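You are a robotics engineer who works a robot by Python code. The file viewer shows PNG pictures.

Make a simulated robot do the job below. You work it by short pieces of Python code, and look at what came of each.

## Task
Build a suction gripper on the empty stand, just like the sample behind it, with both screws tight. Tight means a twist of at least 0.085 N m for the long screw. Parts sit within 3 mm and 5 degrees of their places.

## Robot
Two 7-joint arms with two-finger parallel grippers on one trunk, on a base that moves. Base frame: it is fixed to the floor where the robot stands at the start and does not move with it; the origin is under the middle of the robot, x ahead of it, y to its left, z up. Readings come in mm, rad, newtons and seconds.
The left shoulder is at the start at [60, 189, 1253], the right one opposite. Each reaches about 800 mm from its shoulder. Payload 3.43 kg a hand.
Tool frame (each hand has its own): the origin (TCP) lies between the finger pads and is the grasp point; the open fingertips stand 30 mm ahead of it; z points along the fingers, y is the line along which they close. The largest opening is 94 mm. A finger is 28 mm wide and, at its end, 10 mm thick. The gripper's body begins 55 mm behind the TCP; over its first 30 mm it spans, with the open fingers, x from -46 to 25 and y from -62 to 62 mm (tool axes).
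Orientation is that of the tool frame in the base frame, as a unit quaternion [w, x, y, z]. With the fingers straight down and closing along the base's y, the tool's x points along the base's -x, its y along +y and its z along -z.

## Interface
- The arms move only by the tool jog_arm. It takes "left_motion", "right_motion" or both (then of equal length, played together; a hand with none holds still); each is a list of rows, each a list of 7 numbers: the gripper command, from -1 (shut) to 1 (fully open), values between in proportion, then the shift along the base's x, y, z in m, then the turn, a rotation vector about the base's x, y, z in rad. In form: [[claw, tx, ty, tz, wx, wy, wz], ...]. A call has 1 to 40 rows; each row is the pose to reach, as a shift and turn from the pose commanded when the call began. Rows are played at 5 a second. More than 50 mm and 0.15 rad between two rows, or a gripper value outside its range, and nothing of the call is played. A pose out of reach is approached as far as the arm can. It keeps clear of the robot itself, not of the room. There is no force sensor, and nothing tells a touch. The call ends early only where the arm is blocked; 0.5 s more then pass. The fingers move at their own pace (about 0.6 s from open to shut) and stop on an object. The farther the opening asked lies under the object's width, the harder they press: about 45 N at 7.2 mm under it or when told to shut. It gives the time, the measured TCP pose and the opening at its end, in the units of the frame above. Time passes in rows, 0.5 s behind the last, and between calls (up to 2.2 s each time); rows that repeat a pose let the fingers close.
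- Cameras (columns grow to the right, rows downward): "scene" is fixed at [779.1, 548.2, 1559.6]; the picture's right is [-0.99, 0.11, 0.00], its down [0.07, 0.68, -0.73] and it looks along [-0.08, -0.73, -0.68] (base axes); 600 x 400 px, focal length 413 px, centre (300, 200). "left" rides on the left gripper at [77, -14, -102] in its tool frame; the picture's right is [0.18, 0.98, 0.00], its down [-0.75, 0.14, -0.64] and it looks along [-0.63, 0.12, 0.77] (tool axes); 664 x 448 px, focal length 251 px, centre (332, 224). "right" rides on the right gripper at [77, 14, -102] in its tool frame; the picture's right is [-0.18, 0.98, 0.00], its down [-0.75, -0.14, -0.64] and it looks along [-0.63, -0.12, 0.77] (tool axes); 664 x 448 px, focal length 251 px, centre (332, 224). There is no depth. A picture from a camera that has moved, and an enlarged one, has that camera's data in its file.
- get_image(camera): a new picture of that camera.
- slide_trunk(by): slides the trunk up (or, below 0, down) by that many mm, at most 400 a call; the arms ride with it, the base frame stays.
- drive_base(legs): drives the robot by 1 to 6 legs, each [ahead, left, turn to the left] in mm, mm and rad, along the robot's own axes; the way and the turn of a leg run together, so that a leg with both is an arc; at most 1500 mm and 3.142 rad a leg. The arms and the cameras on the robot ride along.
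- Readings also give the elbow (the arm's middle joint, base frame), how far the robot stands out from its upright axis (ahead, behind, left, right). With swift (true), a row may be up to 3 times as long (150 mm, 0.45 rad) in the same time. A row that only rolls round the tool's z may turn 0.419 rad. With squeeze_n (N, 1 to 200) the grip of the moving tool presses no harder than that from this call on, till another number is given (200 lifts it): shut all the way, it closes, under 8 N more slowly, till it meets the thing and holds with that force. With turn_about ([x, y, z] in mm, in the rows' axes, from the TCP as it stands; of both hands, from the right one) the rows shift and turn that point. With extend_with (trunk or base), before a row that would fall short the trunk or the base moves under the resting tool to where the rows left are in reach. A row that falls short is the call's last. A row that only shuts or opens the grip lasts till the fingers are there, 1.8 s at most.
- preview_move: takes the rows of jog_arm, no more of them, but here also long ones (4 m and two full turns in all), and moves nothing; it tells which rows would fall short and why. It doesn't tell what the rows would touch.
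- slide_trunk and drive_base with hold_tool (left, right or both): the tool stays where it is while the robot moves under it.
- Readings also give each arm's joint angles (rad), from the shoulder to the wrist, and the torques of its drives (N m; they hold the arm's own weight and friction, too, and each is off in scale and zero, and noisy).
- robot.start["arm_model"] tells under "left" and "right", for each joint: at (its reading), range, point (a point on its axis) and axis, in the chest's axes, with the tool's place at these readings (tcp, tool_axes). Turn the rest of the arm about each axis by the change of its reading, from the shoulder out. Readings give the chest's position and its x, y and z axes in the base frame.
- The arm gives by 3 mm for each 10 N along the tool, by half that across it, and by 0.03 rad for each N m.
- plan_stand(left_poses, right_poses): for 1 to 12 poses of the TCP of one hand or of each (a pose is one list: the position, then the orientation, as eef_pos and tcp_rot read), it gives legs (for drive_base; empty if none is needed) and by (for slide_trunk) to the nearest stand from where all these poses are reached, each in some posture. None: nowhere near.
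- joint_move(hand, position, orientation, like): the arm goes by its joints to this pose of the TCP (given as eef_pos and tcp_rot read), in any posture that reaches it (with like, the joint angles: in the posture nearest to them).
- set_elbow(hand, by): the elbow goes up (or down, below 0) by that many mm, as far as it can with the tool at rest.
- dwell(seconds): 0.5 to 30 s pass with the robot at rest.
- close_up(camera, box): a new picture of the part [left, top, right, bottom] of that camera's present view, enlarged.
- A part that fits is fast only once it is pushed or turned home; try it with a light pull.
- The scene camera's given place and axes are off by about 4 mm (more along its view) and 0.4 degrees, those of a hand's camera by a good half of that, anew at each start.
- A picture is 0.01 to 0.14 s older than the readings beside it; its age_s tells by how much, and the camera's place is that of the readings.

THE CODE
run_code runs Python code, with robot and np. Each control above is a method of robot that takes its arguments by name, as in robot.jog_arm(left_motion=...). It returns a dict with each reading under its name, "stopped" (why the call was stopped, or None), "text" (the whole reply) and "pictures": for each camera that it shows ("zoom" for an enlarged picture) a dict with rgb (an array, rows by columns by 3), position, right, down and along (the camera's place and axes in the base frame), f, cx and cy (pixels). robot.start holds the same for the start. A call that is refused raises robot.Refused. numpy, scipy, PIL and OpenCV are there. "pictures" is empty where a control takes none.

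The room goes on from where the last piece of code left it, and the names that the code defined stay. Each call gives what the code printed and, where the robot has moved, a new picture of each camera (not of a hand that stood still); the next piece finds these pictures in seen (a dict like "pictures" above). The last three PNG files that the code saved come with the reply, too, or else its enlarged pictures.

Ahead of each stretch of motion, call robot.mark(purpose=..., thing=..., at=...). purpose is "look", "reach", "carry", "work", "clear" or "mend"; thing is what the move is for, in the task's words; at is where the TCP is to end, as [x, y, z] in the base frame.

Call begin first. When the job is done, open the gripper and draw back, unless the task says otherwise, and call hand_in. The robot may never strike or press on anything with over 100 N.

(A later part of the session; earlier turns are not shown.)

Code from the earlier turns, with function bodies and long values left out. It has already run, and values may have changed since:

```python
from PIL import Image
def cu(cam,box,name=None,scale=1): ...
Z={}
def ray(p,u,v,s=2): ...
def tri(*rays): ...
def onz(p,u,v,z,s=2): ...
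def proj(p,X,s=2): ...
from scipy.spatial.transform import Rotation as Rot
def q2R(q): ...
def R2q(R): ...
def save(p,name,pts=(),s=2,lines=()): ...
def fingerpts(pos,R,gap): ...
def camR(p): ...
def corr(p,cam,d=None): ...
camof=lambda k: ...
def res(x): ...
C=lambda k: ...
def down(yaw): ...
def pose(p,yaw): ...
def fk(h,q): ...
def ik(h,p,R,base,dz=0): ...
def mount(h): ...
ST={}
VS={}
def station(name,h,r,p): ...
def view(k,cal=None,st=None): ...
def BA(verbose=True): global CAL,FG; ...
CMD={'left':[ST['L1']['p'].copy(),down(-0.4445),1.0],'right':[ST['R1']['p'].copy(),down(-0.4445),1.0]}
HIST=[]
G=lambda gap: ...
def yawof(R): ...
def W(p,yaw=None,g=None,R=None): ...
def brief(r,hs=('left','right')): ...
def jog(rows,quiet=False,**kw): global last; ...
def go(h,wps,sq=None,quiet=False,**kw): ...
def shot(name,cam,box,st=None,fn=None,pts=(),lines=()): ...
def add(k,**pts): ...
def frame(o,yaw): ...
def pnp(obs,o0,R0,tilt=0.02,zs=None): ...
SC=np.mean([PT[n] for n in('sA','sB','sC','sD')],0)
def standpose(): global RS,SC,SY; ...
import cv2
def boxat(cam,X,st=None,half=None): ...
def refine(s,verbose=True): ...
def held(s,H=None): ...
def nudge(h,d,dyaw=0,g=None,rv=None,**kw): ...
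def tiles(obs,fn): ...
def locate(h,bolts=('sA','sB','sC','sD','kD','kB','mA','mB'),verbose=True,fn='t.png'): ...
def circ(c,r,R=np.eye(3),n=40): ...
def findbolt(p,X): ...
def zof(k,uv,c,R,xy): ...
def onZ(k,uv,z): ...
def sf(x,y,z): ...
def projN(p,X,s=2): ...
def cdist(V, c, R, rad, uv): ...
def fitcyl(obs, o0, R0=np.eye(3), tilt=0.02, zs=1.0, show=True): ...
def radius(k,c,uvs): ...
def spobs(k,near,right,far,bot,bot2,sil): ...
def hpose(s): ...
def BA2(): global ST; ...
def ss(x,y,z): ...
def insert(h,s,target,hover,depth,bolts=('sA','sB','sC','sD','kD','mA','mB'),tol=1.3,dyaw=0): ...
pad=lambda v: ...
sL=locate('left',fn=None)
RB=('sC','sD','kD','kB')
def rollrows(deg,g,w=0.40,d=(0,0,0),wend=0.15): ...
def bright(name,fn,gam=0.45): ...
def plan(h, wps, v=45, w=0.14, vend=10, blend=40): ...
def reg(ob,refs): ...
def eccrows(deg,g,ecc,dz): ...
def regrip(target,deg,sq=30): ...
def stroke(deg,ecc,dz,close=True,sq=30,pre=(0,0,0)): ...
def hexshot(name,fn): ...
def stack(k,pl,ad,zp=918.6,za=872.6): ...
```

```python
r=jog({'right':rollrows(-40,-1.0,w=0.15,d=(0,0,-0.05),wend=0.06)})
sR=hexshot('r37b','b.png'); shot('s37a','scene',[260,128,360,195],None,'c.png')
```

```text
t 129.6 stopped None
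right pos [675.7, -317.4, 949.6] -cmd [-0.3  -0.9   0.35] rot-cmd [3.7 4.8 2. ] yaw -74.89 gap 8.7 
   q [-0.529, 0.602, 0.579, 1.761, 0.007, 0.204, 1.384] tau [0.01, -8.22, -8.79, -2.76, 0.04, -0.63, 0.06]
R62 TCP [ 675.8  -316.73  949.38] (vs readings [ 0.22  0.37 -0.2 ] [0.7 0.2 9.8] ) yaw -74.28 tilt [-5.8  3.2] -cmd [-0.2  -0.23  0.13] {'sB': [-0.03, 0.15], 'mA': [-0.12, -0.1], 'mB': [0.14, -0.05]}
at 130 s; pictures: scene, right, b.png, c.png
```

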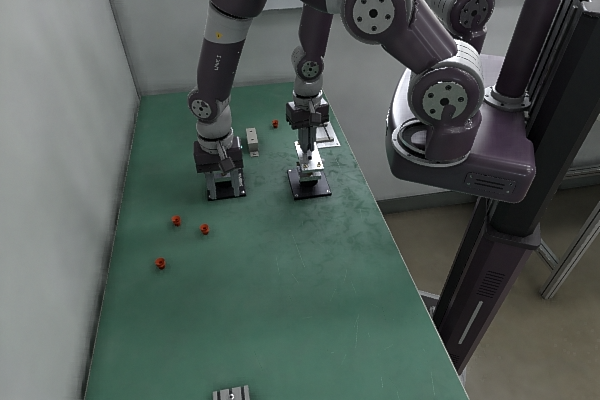

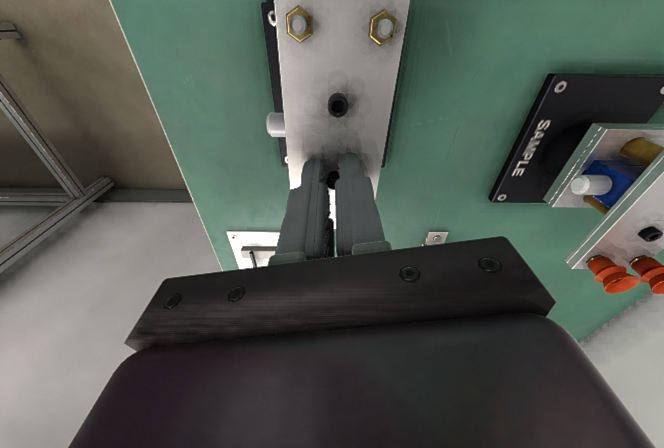

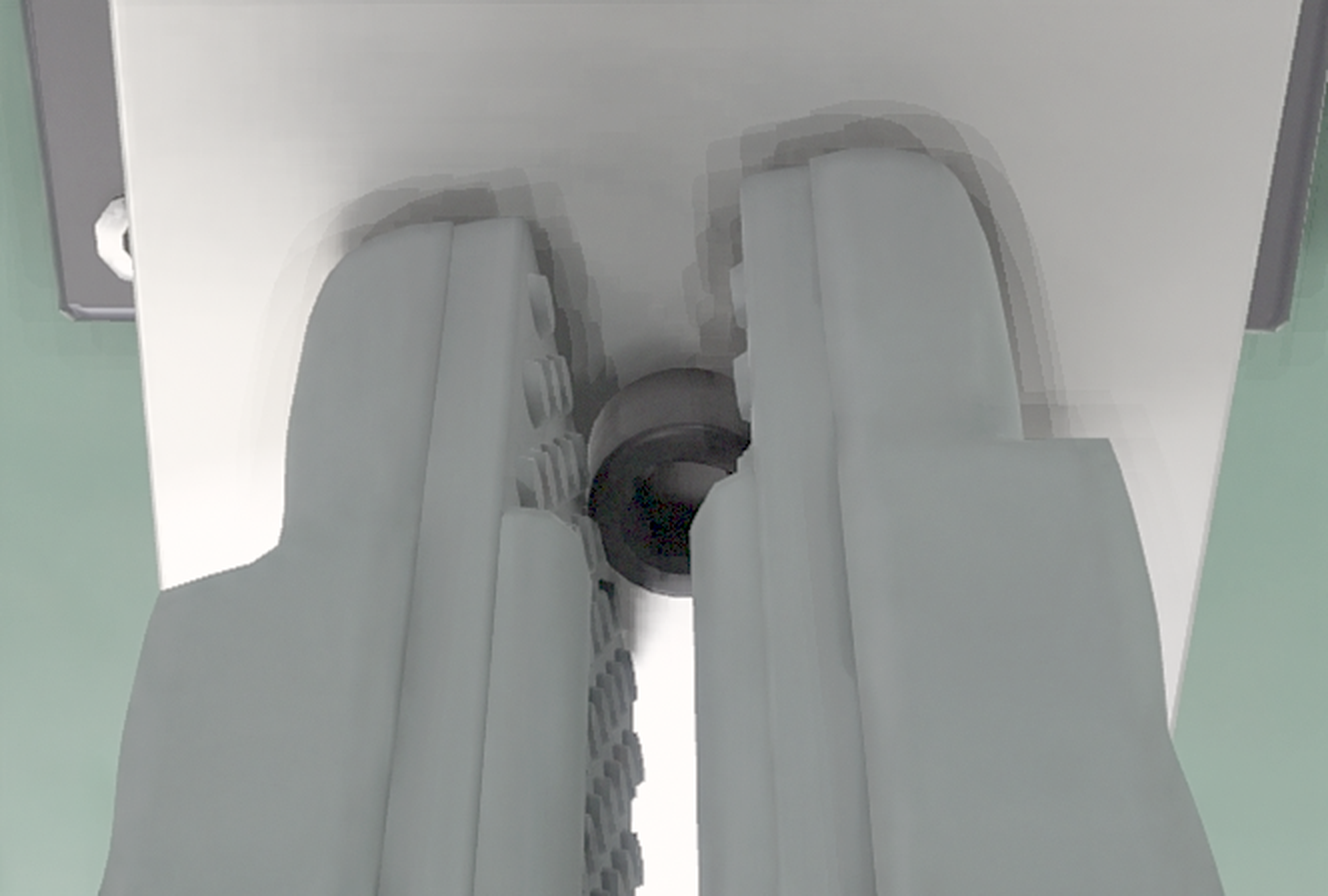

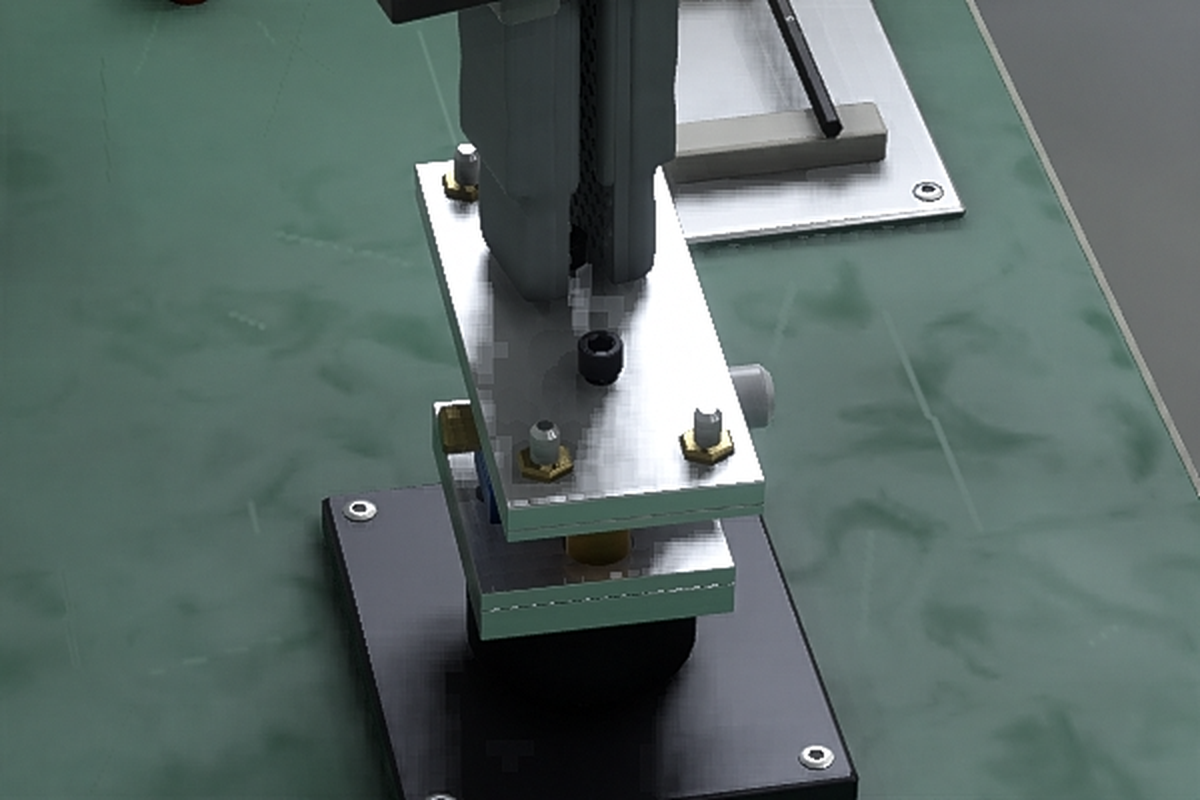

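```python
def avgshot(name,cam,box,st,n=8):
    ps=[cu(cam,box) for i in range(n)]; p=dict(ps[-1]); p['rgb']=np.mean([q['rgb'] for q in ps],0); Z[name]=p; VS[name]=st
def hexview(name,c,r=9,gain=None):
    # rectified top view of a screw head round centre c (base axes: x right, y up)
    V=view(name); g=np.linspace(-r,r,360); X,Y=np.meshgrid(g,-g); P=np.column_stack([X.ravel()+c[0],Y.ravel()+c[1],np.full(X.size,c[2])])
    uv=projN(V,P,1)-0.5; im=cv2.remap(np.float32(V['rgb']).mean(2),np.float32(uv[:,0].reshape(X.shape)),np.float32(uv[:,1].reshape(X.shape)),cv2.INTER_CUBIC)
    return (255*np.clip(im/(gain or 30),0,1)**0.6).astype('uint8')
avgshot('r37c','right',[277,140,388,215],sR)
ims=[hexview(k,np.r_[676,-316.8,z]) for k,z in (('r35a',925.2),('r35b',925),('r36b',924.7),('r37c',924.6))]
Image.fromarray(np.hstack(ims)).save('a.png')
T=[]
for i in range(4):
    last=robot.dwell(seconds=0.5); T.append(last['right_joint torques'])
print(np.array(T),last['right_joint angles'],last['right_finger_gap'])
print('tau7 history',[h[0]['right_joint torques'][6] for h in HIST])
```

```text
[[ 0.15 -8.34 -8.59 -2.42  0.05 -0.67  0.01]
 [ 0.03 -8.49 -8.66 -2.34  0.02 -0.69  0.01]
 [ 0.08 -8.54 -8.54 -2.38  0.07 -0.67  0.01]
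 [ 0.03 -8.65 -8.58 -2.73  0.05 -0.66  0.  ]] [-0.529, 0.602, 0.579, 1.761, 0.007, 0.204, 1.386] 8.7
tau7 history [-0.01, -0.07, -0.03, -0.04, 0.01, -0.02, 0.03, 0.0, -0.02, -0.05, -0.04, -0.05, 0.0, -0.04, -0.03, -0.06, -0.03, -0.06, 0.0, -0.08, -0.04, -0.02, -0.05, -0.08, 0.0, -0.07, -0.02, -0.04, -0.04, -0.01, 0.03, -0.05, 0.0, 0.01, -0.03, -0.06, -0.07, 0.01, -0.07, -0.04, -0.08, -0.09, -0.09, -0.08, 0.01, -0.04, -0.06, -0.01, -0.05, -0.06, 0.01, 0.06, -0.06, 0.06, 0.0, 0.01, -0.04, -0.09, -0.09, -0.04, 0.0, 0.0, 0.02, 0.06]
at 132 s; pictures: scene, a.png
```

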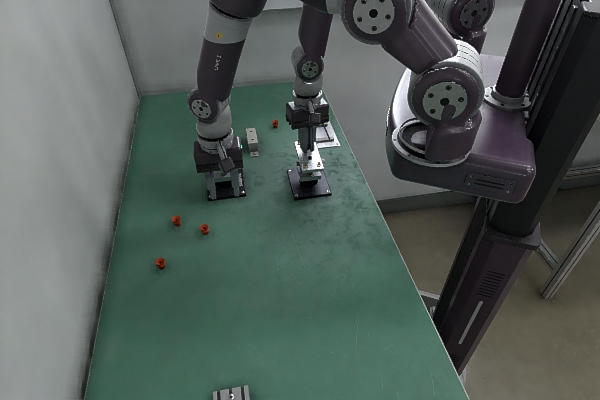

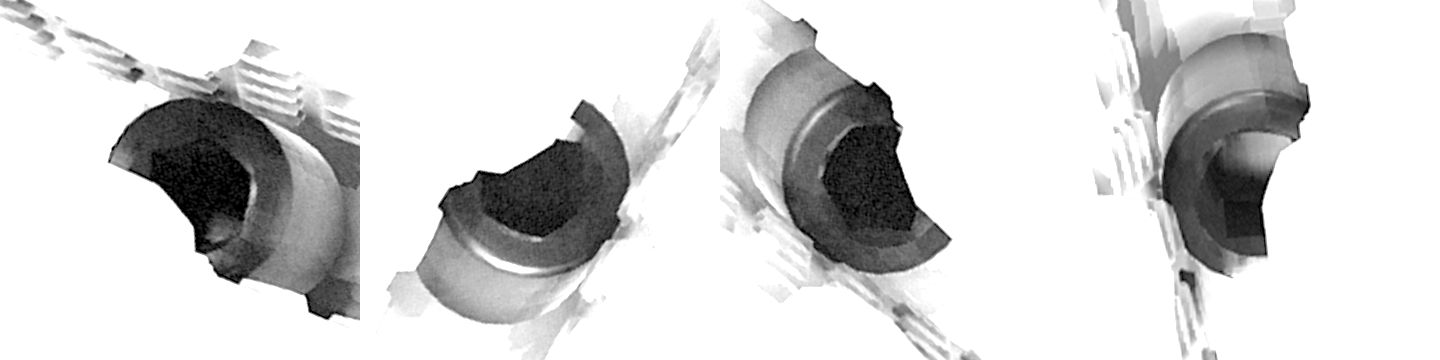

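```python
S=ST[sR]; h0=onZ('r37b',(686,513),924.6); print(h0,S['R'].T@(h0-S['p']),'cmd',CMD['right'][0])
ecc=CMD['right'][1]@((S['R'].T@(h0-S['p']))*[1,0,0])
def twist(deg,n,ecc=np.zeros(3)):
    rows=[]
    for t in np.arange(1,n+1)/n:
        a=np.radians(deg)*t; sft=ecc-Rot.from_euler('z',a).apply(ecc); rows.append([-1.0,*(sft/1000).tolist(),0,0,float(a)])
    return rows
r=jog({'right':[[-1.0,0,0,0,0,0,0]]+twist(-40,3,ecc)},squeeze_n=200)
last=robot.dwell(seconds=0.5); print(last['right_joint torques'],last['right_joint angles'],last['right_finger_gap'])
sR=hexshot('r38b','b.png'); avgshot('r38c','right',[277,140,388,215],sR)
Image.fromarray(np.hstack([hexview(k,np.r_[676,-317.3,924.6]) for k in('r37c','r38c')])).resize((1440,720)).save('a.png')
shot('s38a','scene',[260,128,360,195],None,'c.png')
```

```text
[ 675.85 -317.18  924.6 ] [-0.56  0.04 24.78] cmd [ 676.   -316.5   949.25]
t 132.9 stopped None
right pos [676.3, -315.5, 948.4] -cmd [-0.08  1.03 -0.85] rot-cmd [-4.3  6.7  1.6] yaw -114.91 gap 8.5 
   q [-0.531, 0.599, 0.585, 1.756, -0.012, 0.206, 2.105] tau [-0.02, -9.01, -9.12, -2.85, -0.04, -0.61, 0.06]
[0.25, -9.18, -9.37, -2.61, 0.0, -0.63, -0.08] [-0.532, 0.599, 0.585, 1.756, -0.012, 0.206, 2.103] 8.5
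R63 TCP [ 676.43 -316.6   949.07] (vs readings [ 0.54 -0.27 -0.06] [-0.  -0.1 -0.1] ) yaw -114.77 tilt [-5.8 -2.1] -cmd [ 0.05 -0.07 -0.18] {'sC': [0.02, -0.01], 'mA': [-0.0, 0.01]}
at 133 s; pictures: scene, right, b.png, a.png, c.png
```

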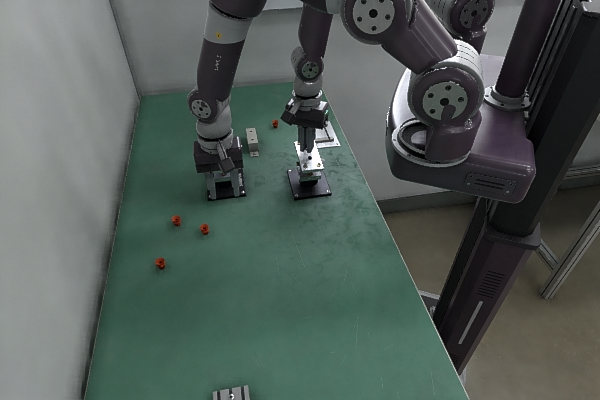

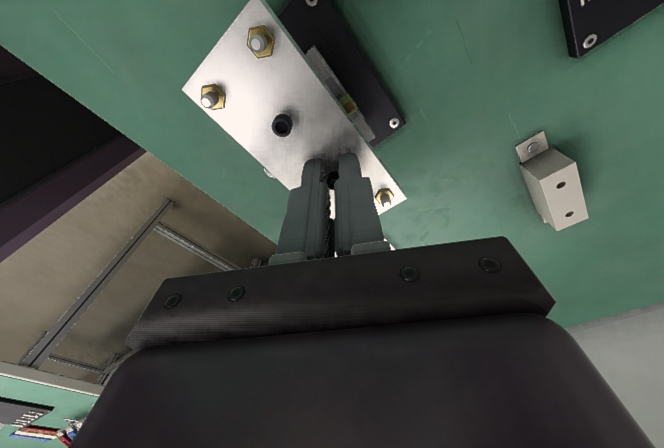

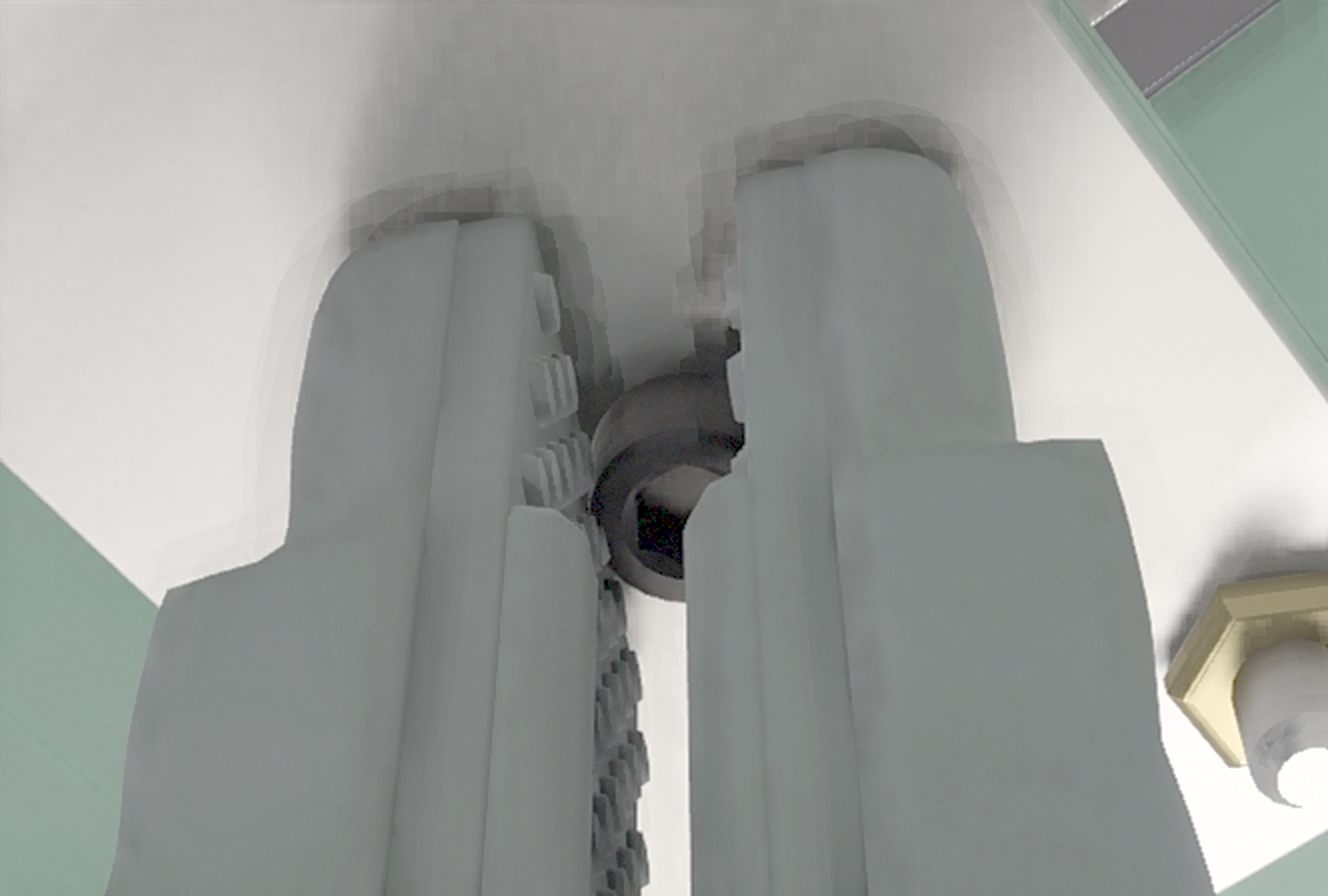

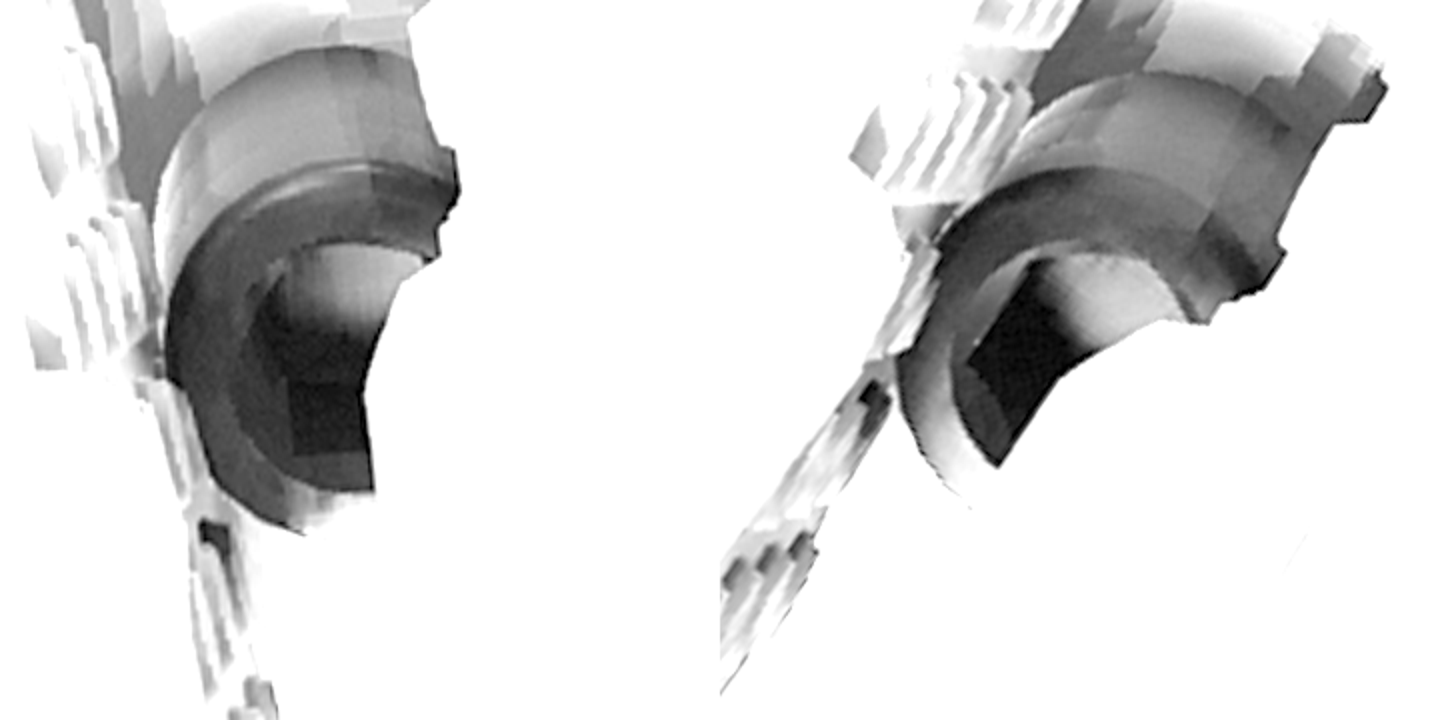

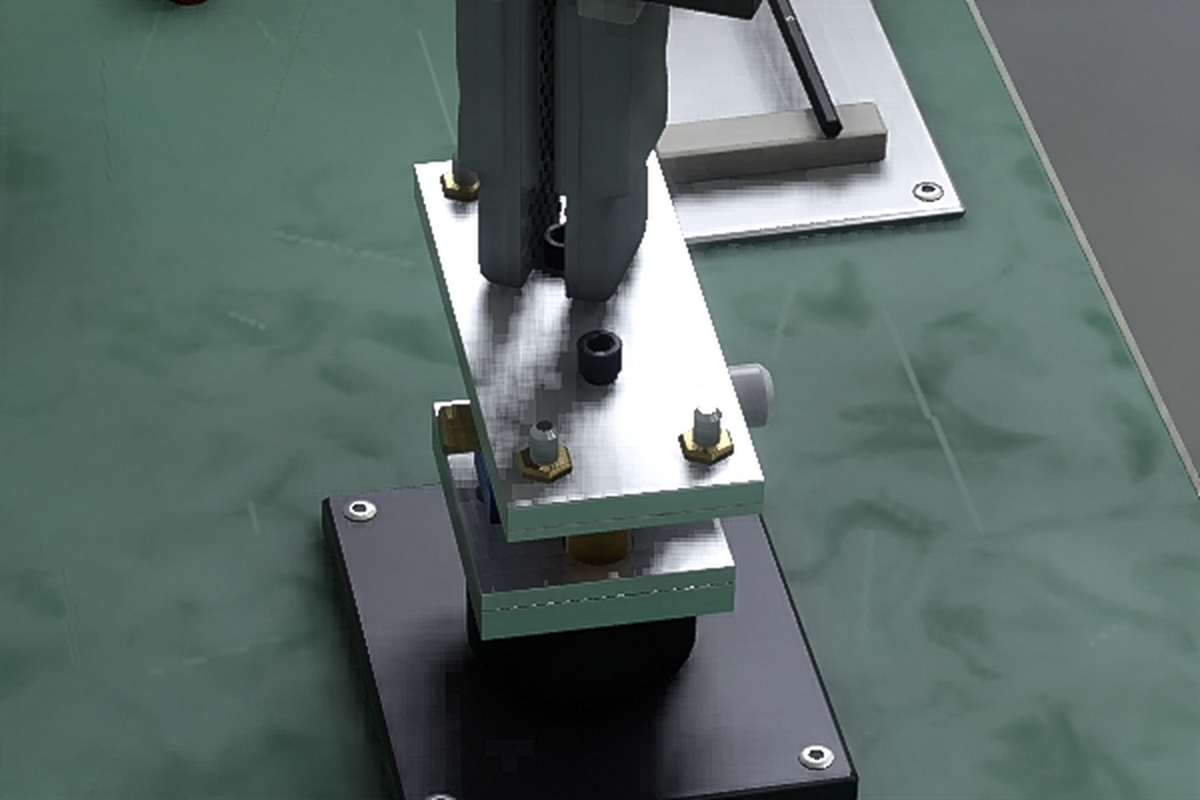

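```python
def headpos(name):
    a=np.float32(Z[name]['rgb']).mean(2); return a
avgshot('r39a','right',[277,140,388,215],sR,4); z0=ST[sR]['p'][2]; t0_=np.array(last['right_joint torques'])
r=nudge('right',np.array([0,0,-8.5]),v=4,vend=3)
sR=locate('right',('sA','sB','sC','sD','kD','mA','mB'),fn=None); avgshot('r39b','right',[277,140,388,215],sR,4)
print('dz',ST[sR]['p'][2]-z0,'dtau',np.array(last['right_joint torques'])-t0_)
A=[(255*(Z[k]['rgb'][150:330,260:400]/255.)**0.4).astype('uint8') for k in('r39a','r39b')]
Image.fromarray(np.hstack(A)).resize((1120,720),Image.LANCZOS).save('a.png')
for k in('r39a','r39b'):
    col=Z[k]['rgb'][280:320,325:338].mean((1,2)); th=(col[:5].mean()+col[-5:].mean())/2; i=np.argmax(col>th); print(k,'far edge row',280+i-1+(th-col[i-1])/(col[i]-col[i-1]))
```

```text
t 134.5 stopped None
right pos [676.1, -315.6, 948.2] -cmd [-0.28  0.93  7.45] rot-cmd [-5.5  1.2  4.4] yaw -114.75 gap 8.5 
   q [-0.531, 0.604, 0.585, 1.751, -0.021, 0.204, 2.112] tau [-0.28, -3.84, -4.29, -1.73, -0.01, -1.12, -0.05]
R64 TCP [ 676.22 -316.3   949.06] (vs readings [ 0.36 -0.78 -0.1 ] [-0.1  0.1  0.2] ) yaw -114.84 tilt [-1.3 -5.7] -cmd [-0.16  0.24  8.31] {'sC': [0.06, 0.04], 'mA': [-0.02, -0.02]}
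dz -0.010792756398473102 dtau [-0.53  5.34  5.08  0.88 -0.01 -0.49  0.03]
r39a far edge row 299.21794570799705
r39b far edge row 299.8115514333895
at 135 s; pictures: scene, a.png
```

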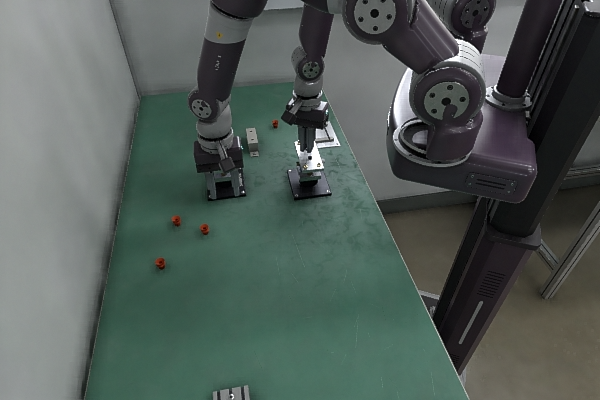

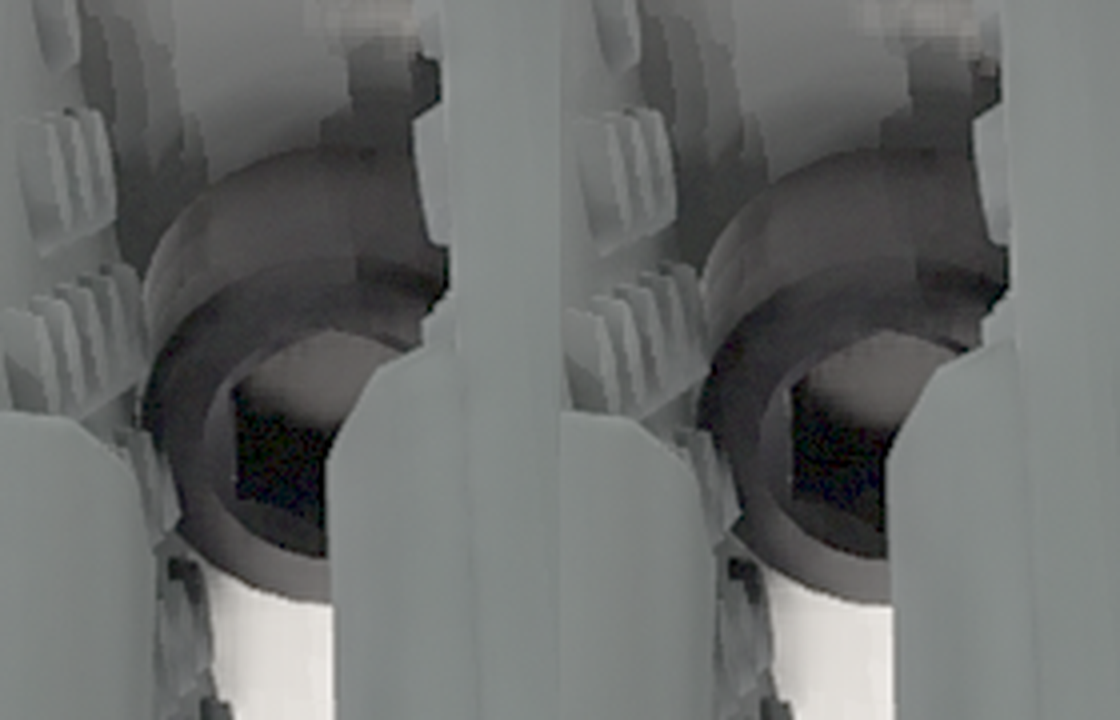

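```python
r=jog({'right':[[-1,0,0,0.004,0,0,0],[-1,0,0,0.0083,0,0,0],[-1,0,0,0.0083,0,0,-0.008],[-1,0,0,0.0083,0,0,-0.02]]})
last=robot.dwell(seconds=0.5); print(last['right_joint torques'],last['right_joint angles'])
```

```text
t 135.7 stopped None
right pos [676.2, -315.6, 948.2] -cmd [-0.18  0.93 -0.85] rot-cmd [1.7 1.1 2.7] yaw -115.99 gap 8.5 
   q [-0.529, 0.597, 0.586, 1.759, 0.003, 0.199, 2.107] tau [0.28, -8.95, -8.66, -1.64, 0.02, -0.41, 0.03]
[0.12, -9.19, -8.42, -1.61, 0.08, -0.3, -0.03] [-0.529, 0.597, 0.588, 1.759, 0.005, 0.197, 2.107]
at 136 s; pictures: scene
```

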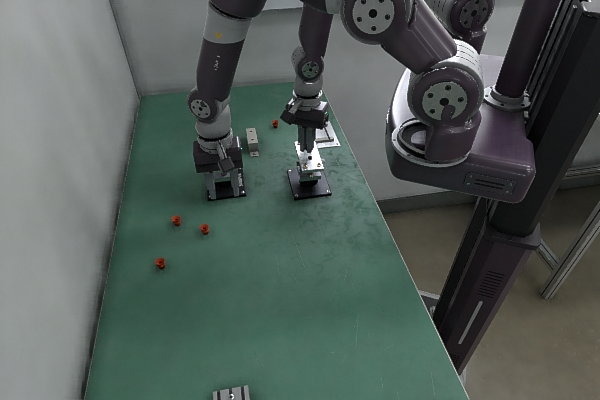

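```python
avgshot('s40a','scene',[260,128,360,195],'scene',4)
sR=locate('right',('sA','sB','sC','sD','kD','mA','mB'),fn=None); avgshot('r40c','right',[277,140,388,215],sR,8)
def edge_u(k,row,u0,u1):
    a=np.float32(Z[k]['rgb'][row-1:row+2,u0:u1]).mean((0,2)); g=np.abs(np.diff(a)); i=g.argmax(); w=g[max(0,i-1):i+2]; return u0+max(0,i-1)+1+(w*np.arange(len(w))).sum()/w.sum()
for k in('s20a','s34a','s35a','s36a','s37a','s38a','s40a'):
    print(k,'plate left edge far',round(edge_u(k,90,200,218),2),'near',round(edge_u(k,245,245,265),2),'right edge near',round(edge_u(k,232,372,392),2),'adapter right',round(edge_u(k,275,355,375),2))
Image.fromarray(np.hstack([hexview(k,np.r_[676,-317.3,924.6],r=7,gain=22) for k in('r36b','r37c','r38c','r40c')])).save('a.png')
```

```text
R65 TCP [ 676.29 -316.54  949.  ] (vs readings [ 0.38 -0.42  0.07] [-0.   0.1  0.4] ) yaw -116.09 tilt [-1.4  1.7] -cmd [-0.1  -0.01 -0.05] {'sC': [0.05, 0.06], 'mA': [-0.02, -0.04]}
s20a plate left edge far 207.66 near 257.73 right edge near 386.13 adapter right 368.0
s34a plate left edge far 206.6 near 249.93 right edge near 384.26 adapter right 366.36
s35a plate left edge far 208.15 near 250.01 right edge near 383.56 adapter right 366.31
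s36a plate left edge far 210.89 near 248.0 right edge near 380.96 adapter right 365.71
s37a plate left edge far 209.85 near 246.89 right edge near 379.78 adapter right 364.69
s38a plate left edge far 209.18 near 246.7 right edge near 379.77 adapter right 364.79
s40a plate left edge far 209.81 near 246.72 right edge near 379.77 adapter right 364.65
at 136 s; pictures: a.png
```

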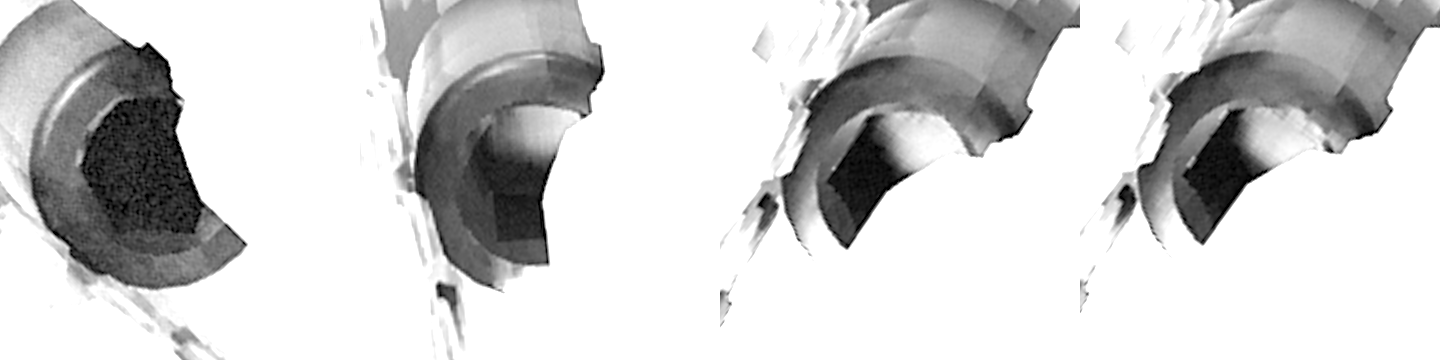

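```python
shot('l40a','left',[0,215,150,316],sL)
H1=onZ('s40a',(599,342),926.5); print(H1)
robot.mark(purpose='reach',thing='screw',at=[float(H1[0]),float(H1[1]),951.5])
p0=CMD['right'][0].copy(); y0=yawof(CMD['right'][1]); D=172-y0; d=np.r_[H1[:2]-p0[:2],0]; dz=951.6-p0[2]
rows=[[G(17),0,0,0.0005,0,0,0],[G(17),0,0,0.006,0,0,0],[G(17),0,0,0.014,0,0,0]]
rows+=[[x[0],x[1],x[2],0.014,0,0,x[6]] for x in rollrows(D,G(17),d=d)]
e=rows[-1]; rows+=[[e[0],e[1],e[2],z/1000,0,0,e[6]] for z in (9,dz+2.5,dz)]
try: r=jog({'right':rows})
except robot.Refused as ex: print('refused',ex); r=None
if r:
    sR=locate('right',RB,fn=None); S=ST[sR]
    shot('r41b','right',[270,130,395,214],sR); bright('r41b','b.png'); shot('s41a','scene',[260,128,360,195],None,'c.png')
```

```text
[ 673.6  -276.61  926.5 ]
refused row 5 steps farther than a row can; nothing moved
at 136 s; pictures: scene, 562_zoom.png
```

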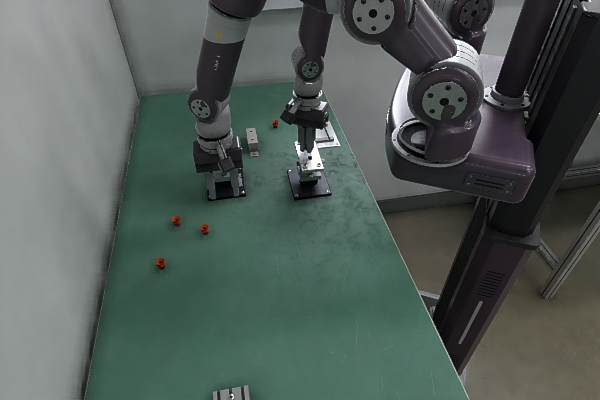

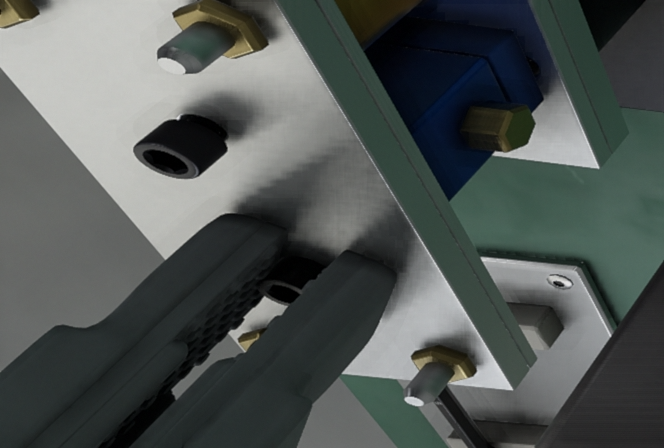

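```python
rows=[[G(17),0,0,0.0005,0,0,0],[G(17),0,0,0.007,0,0,0.05],[G(17),0,0,0.014,0,0,0.19]]
rows+=[[G(17),*(d[:2]*t/1000),0.014,0,0,0.19+0.14*i] for i,t in((1,0.3),(2,0.75),(3,1.0))]
a0=rows[-1][6]; rest=D-np.degrees(a0)-10
rows+=[[G(17),*(d[:2]/1000),0.014,0,0,a0+x[6]] for x in rollrows(rest,G(17),wend=0.25)]
e=rows[-1]; rows+=[[e[0],e[1],e[2],z/1000,0,0,float(np.radians(D-k))] for z,k in ((9,3),(dz+2.0,0),(dz,0))]
rows=[[float(v) for v in x] for x in rows]
r=jog({'right':rows})
sR=locate('right',RB,fn=None); S=ST[sR]
shot('r41b','right',[270,130,395,214],sR); bright('r41b','b.png'); shot('s41a','scene',[260,128,360,195],None,'c.png')
```

```text
t 140.9 stopped None
right pos [673.4, -275.8, 951.1] -cmd [-0.2   0.81 -0.5 ] rot-cmd [-5.8  2.4  7.6] yaw 172.43 gap 17.1 
   q [-0.651, 0.611, 0.56, 1.768, -0.023, 0.204, -2.779] tau [0.17, -8.85, -7.78, -1.58, -0.03, -0.17, 0.03]
R66 TCP [ 673.12 -276.58  951.24] (vs readings [ 0.28 -1.1  -0.38] [ 0.5 -0.3  0.3] ) yaw 172.37 tilt [-2.  -5.1] -cmd [-0.48  0.03 -0.36] {'sC': [0.16, -0.03], 'sD': [-0.06, 0.07], 'kD': [-0.08, -0.0], 'kB': [0.03, -0.04]}
at 141 s; pictures: scene, right, b.png, c.png
```

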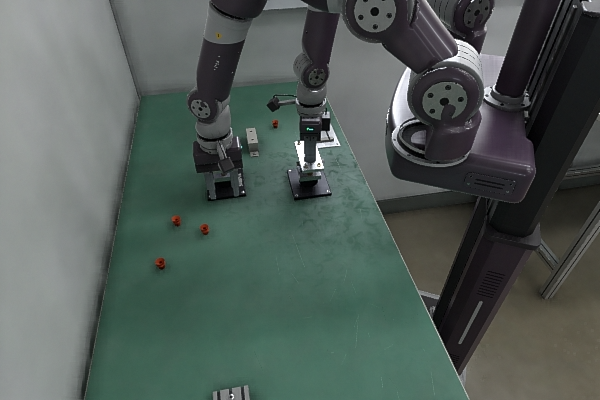

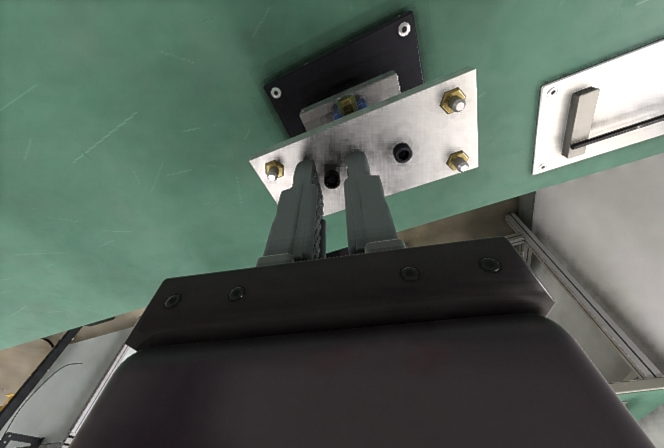

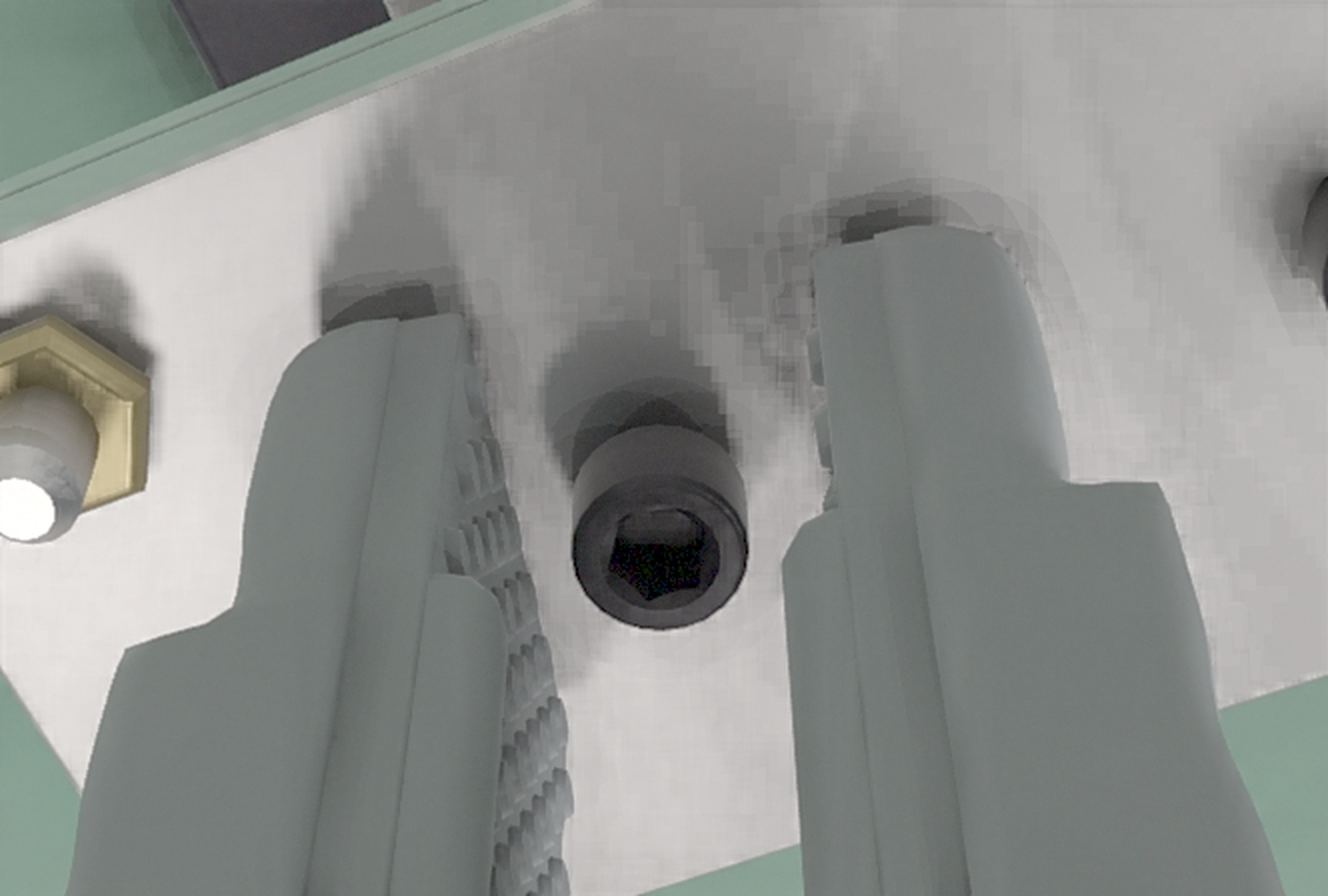

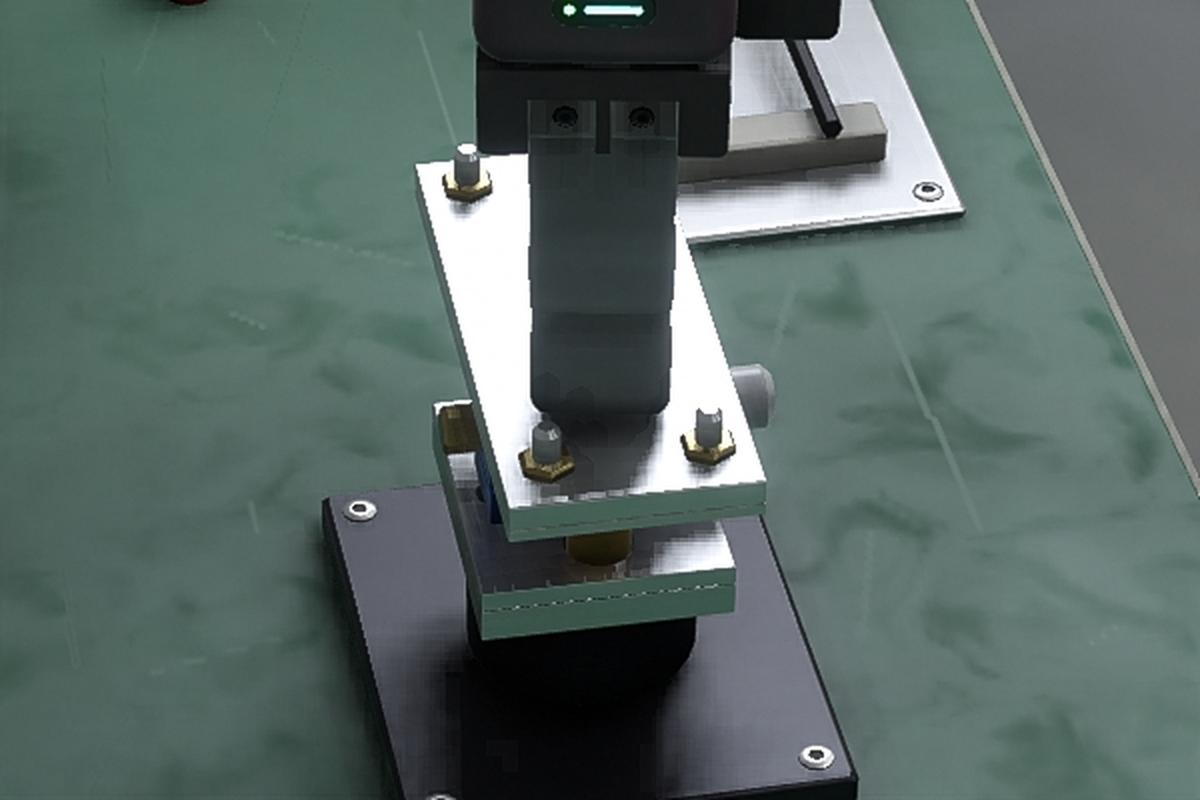

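```python
h0=onZ('r41b',(660,557),926.5); print(h0,S['R'].T@(h0-S['p']))
dd=np.r_[(h0-S['p'])[:2],0]
robot.mark(purpose='work',thing='screw',at=[float(h0[0]),float(h0[1]),950])
r=jog({'right':[[G(17),*(dd/1000).tolist(),0,0,0],[-1.0,*(dd/1000).tolist(),0,0,0]]},squeeze_n=200,quiet=True)
r=stroke(-322,np.zeros(3),-1.2,close=False,sq=200)
H1=np.r_[CMD['right'][0][:2]]
r=regrip([H1[0],H1[1],950.9],322,sq=200)
r=jog({'right':[[-1.0,0,0,0,0,0,0]]},quiet=True); hexshot('r42a','a.png')
r=stroke(-322,np.zeros(3),-1.1,close=False,sq=200)
sR=hexshot('r42b','b.png'); shot('s42a','scene',[260,128,360,195],None,'c.png')
```

```text
[ 673.35 -275.6   926.5 ] [ 0.13 -1.13 24.73]
t 145.2 stopped None
right pos [673.4, -275.5, 949.3] -cmd [-0.43  0.13 -1.1 ] rot-cmd [-0.5  1.9  0.3] yaw -149.98 gap 8.7 
   q [-0.651, 0.602, 0.579, 1.752, 0.0, 0.206, 2.824] tau [-0.1, -8.81, -8.7, -1.85, -0.03, -0.28, -0.04]
t 149.2 stopped None
right pos [673.4, -275.5, 949.5] -cmd [-0.43  0.13 -1.4 ] rot-cmd [-5.7  4.4  5.6] yaw 172.32 gap 16.5 
   q [-0.653, 0.592, 0.599, 1.737, -0.021, 0.218, -2.779] tau [-0.13, -8.83, -8.29, -1.73, 0.05, -0.05, -0.01]
R67 TCP [ 673.73 -275.97  950.27] (vs readings [ 0.35 -0.44 -0.24] [ 0.6 -0.4 -0.1] ) yaw 172.07 tilt [-1.3  1. ] -cmd [-0.1  -0.34 -0.63] {'sC': [0.2, -0.02], 'sD': [-0.08, 0.05], 'kD': [-0.08, -0.03]}
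t 153.7 stopped None
right pos [673.6, -275.5, 948.8] -cmd [-0.23  0.13 -1.  ] rot-cmd [ 1.4  2.4 -1.6] yaw -150.09 gap 8.4 
   q [-0.649, 0.592, 0.602, 1.735, 0.003, 0.213, 2.82] tau [0.67, -8.77, -8.12, -1.46, -0.11, -0.13, 0.01]
R68 TCP [ 673.7  -275.65  949.39] (vs readings [0.04 0.04 0.24] [ 0.2 -0.2 -0.2] ) yaw -150.01 tilt [-2.6  1.1] -cmd [-0.13 -0.02 -0.41] {'sC': [0.07, 0.07], 'sD': [-0.05, -0.03], 'kD': [-0.03, -0.04]}
at 154 s; pictures: scene, right, a.png, b.png, c.png
```

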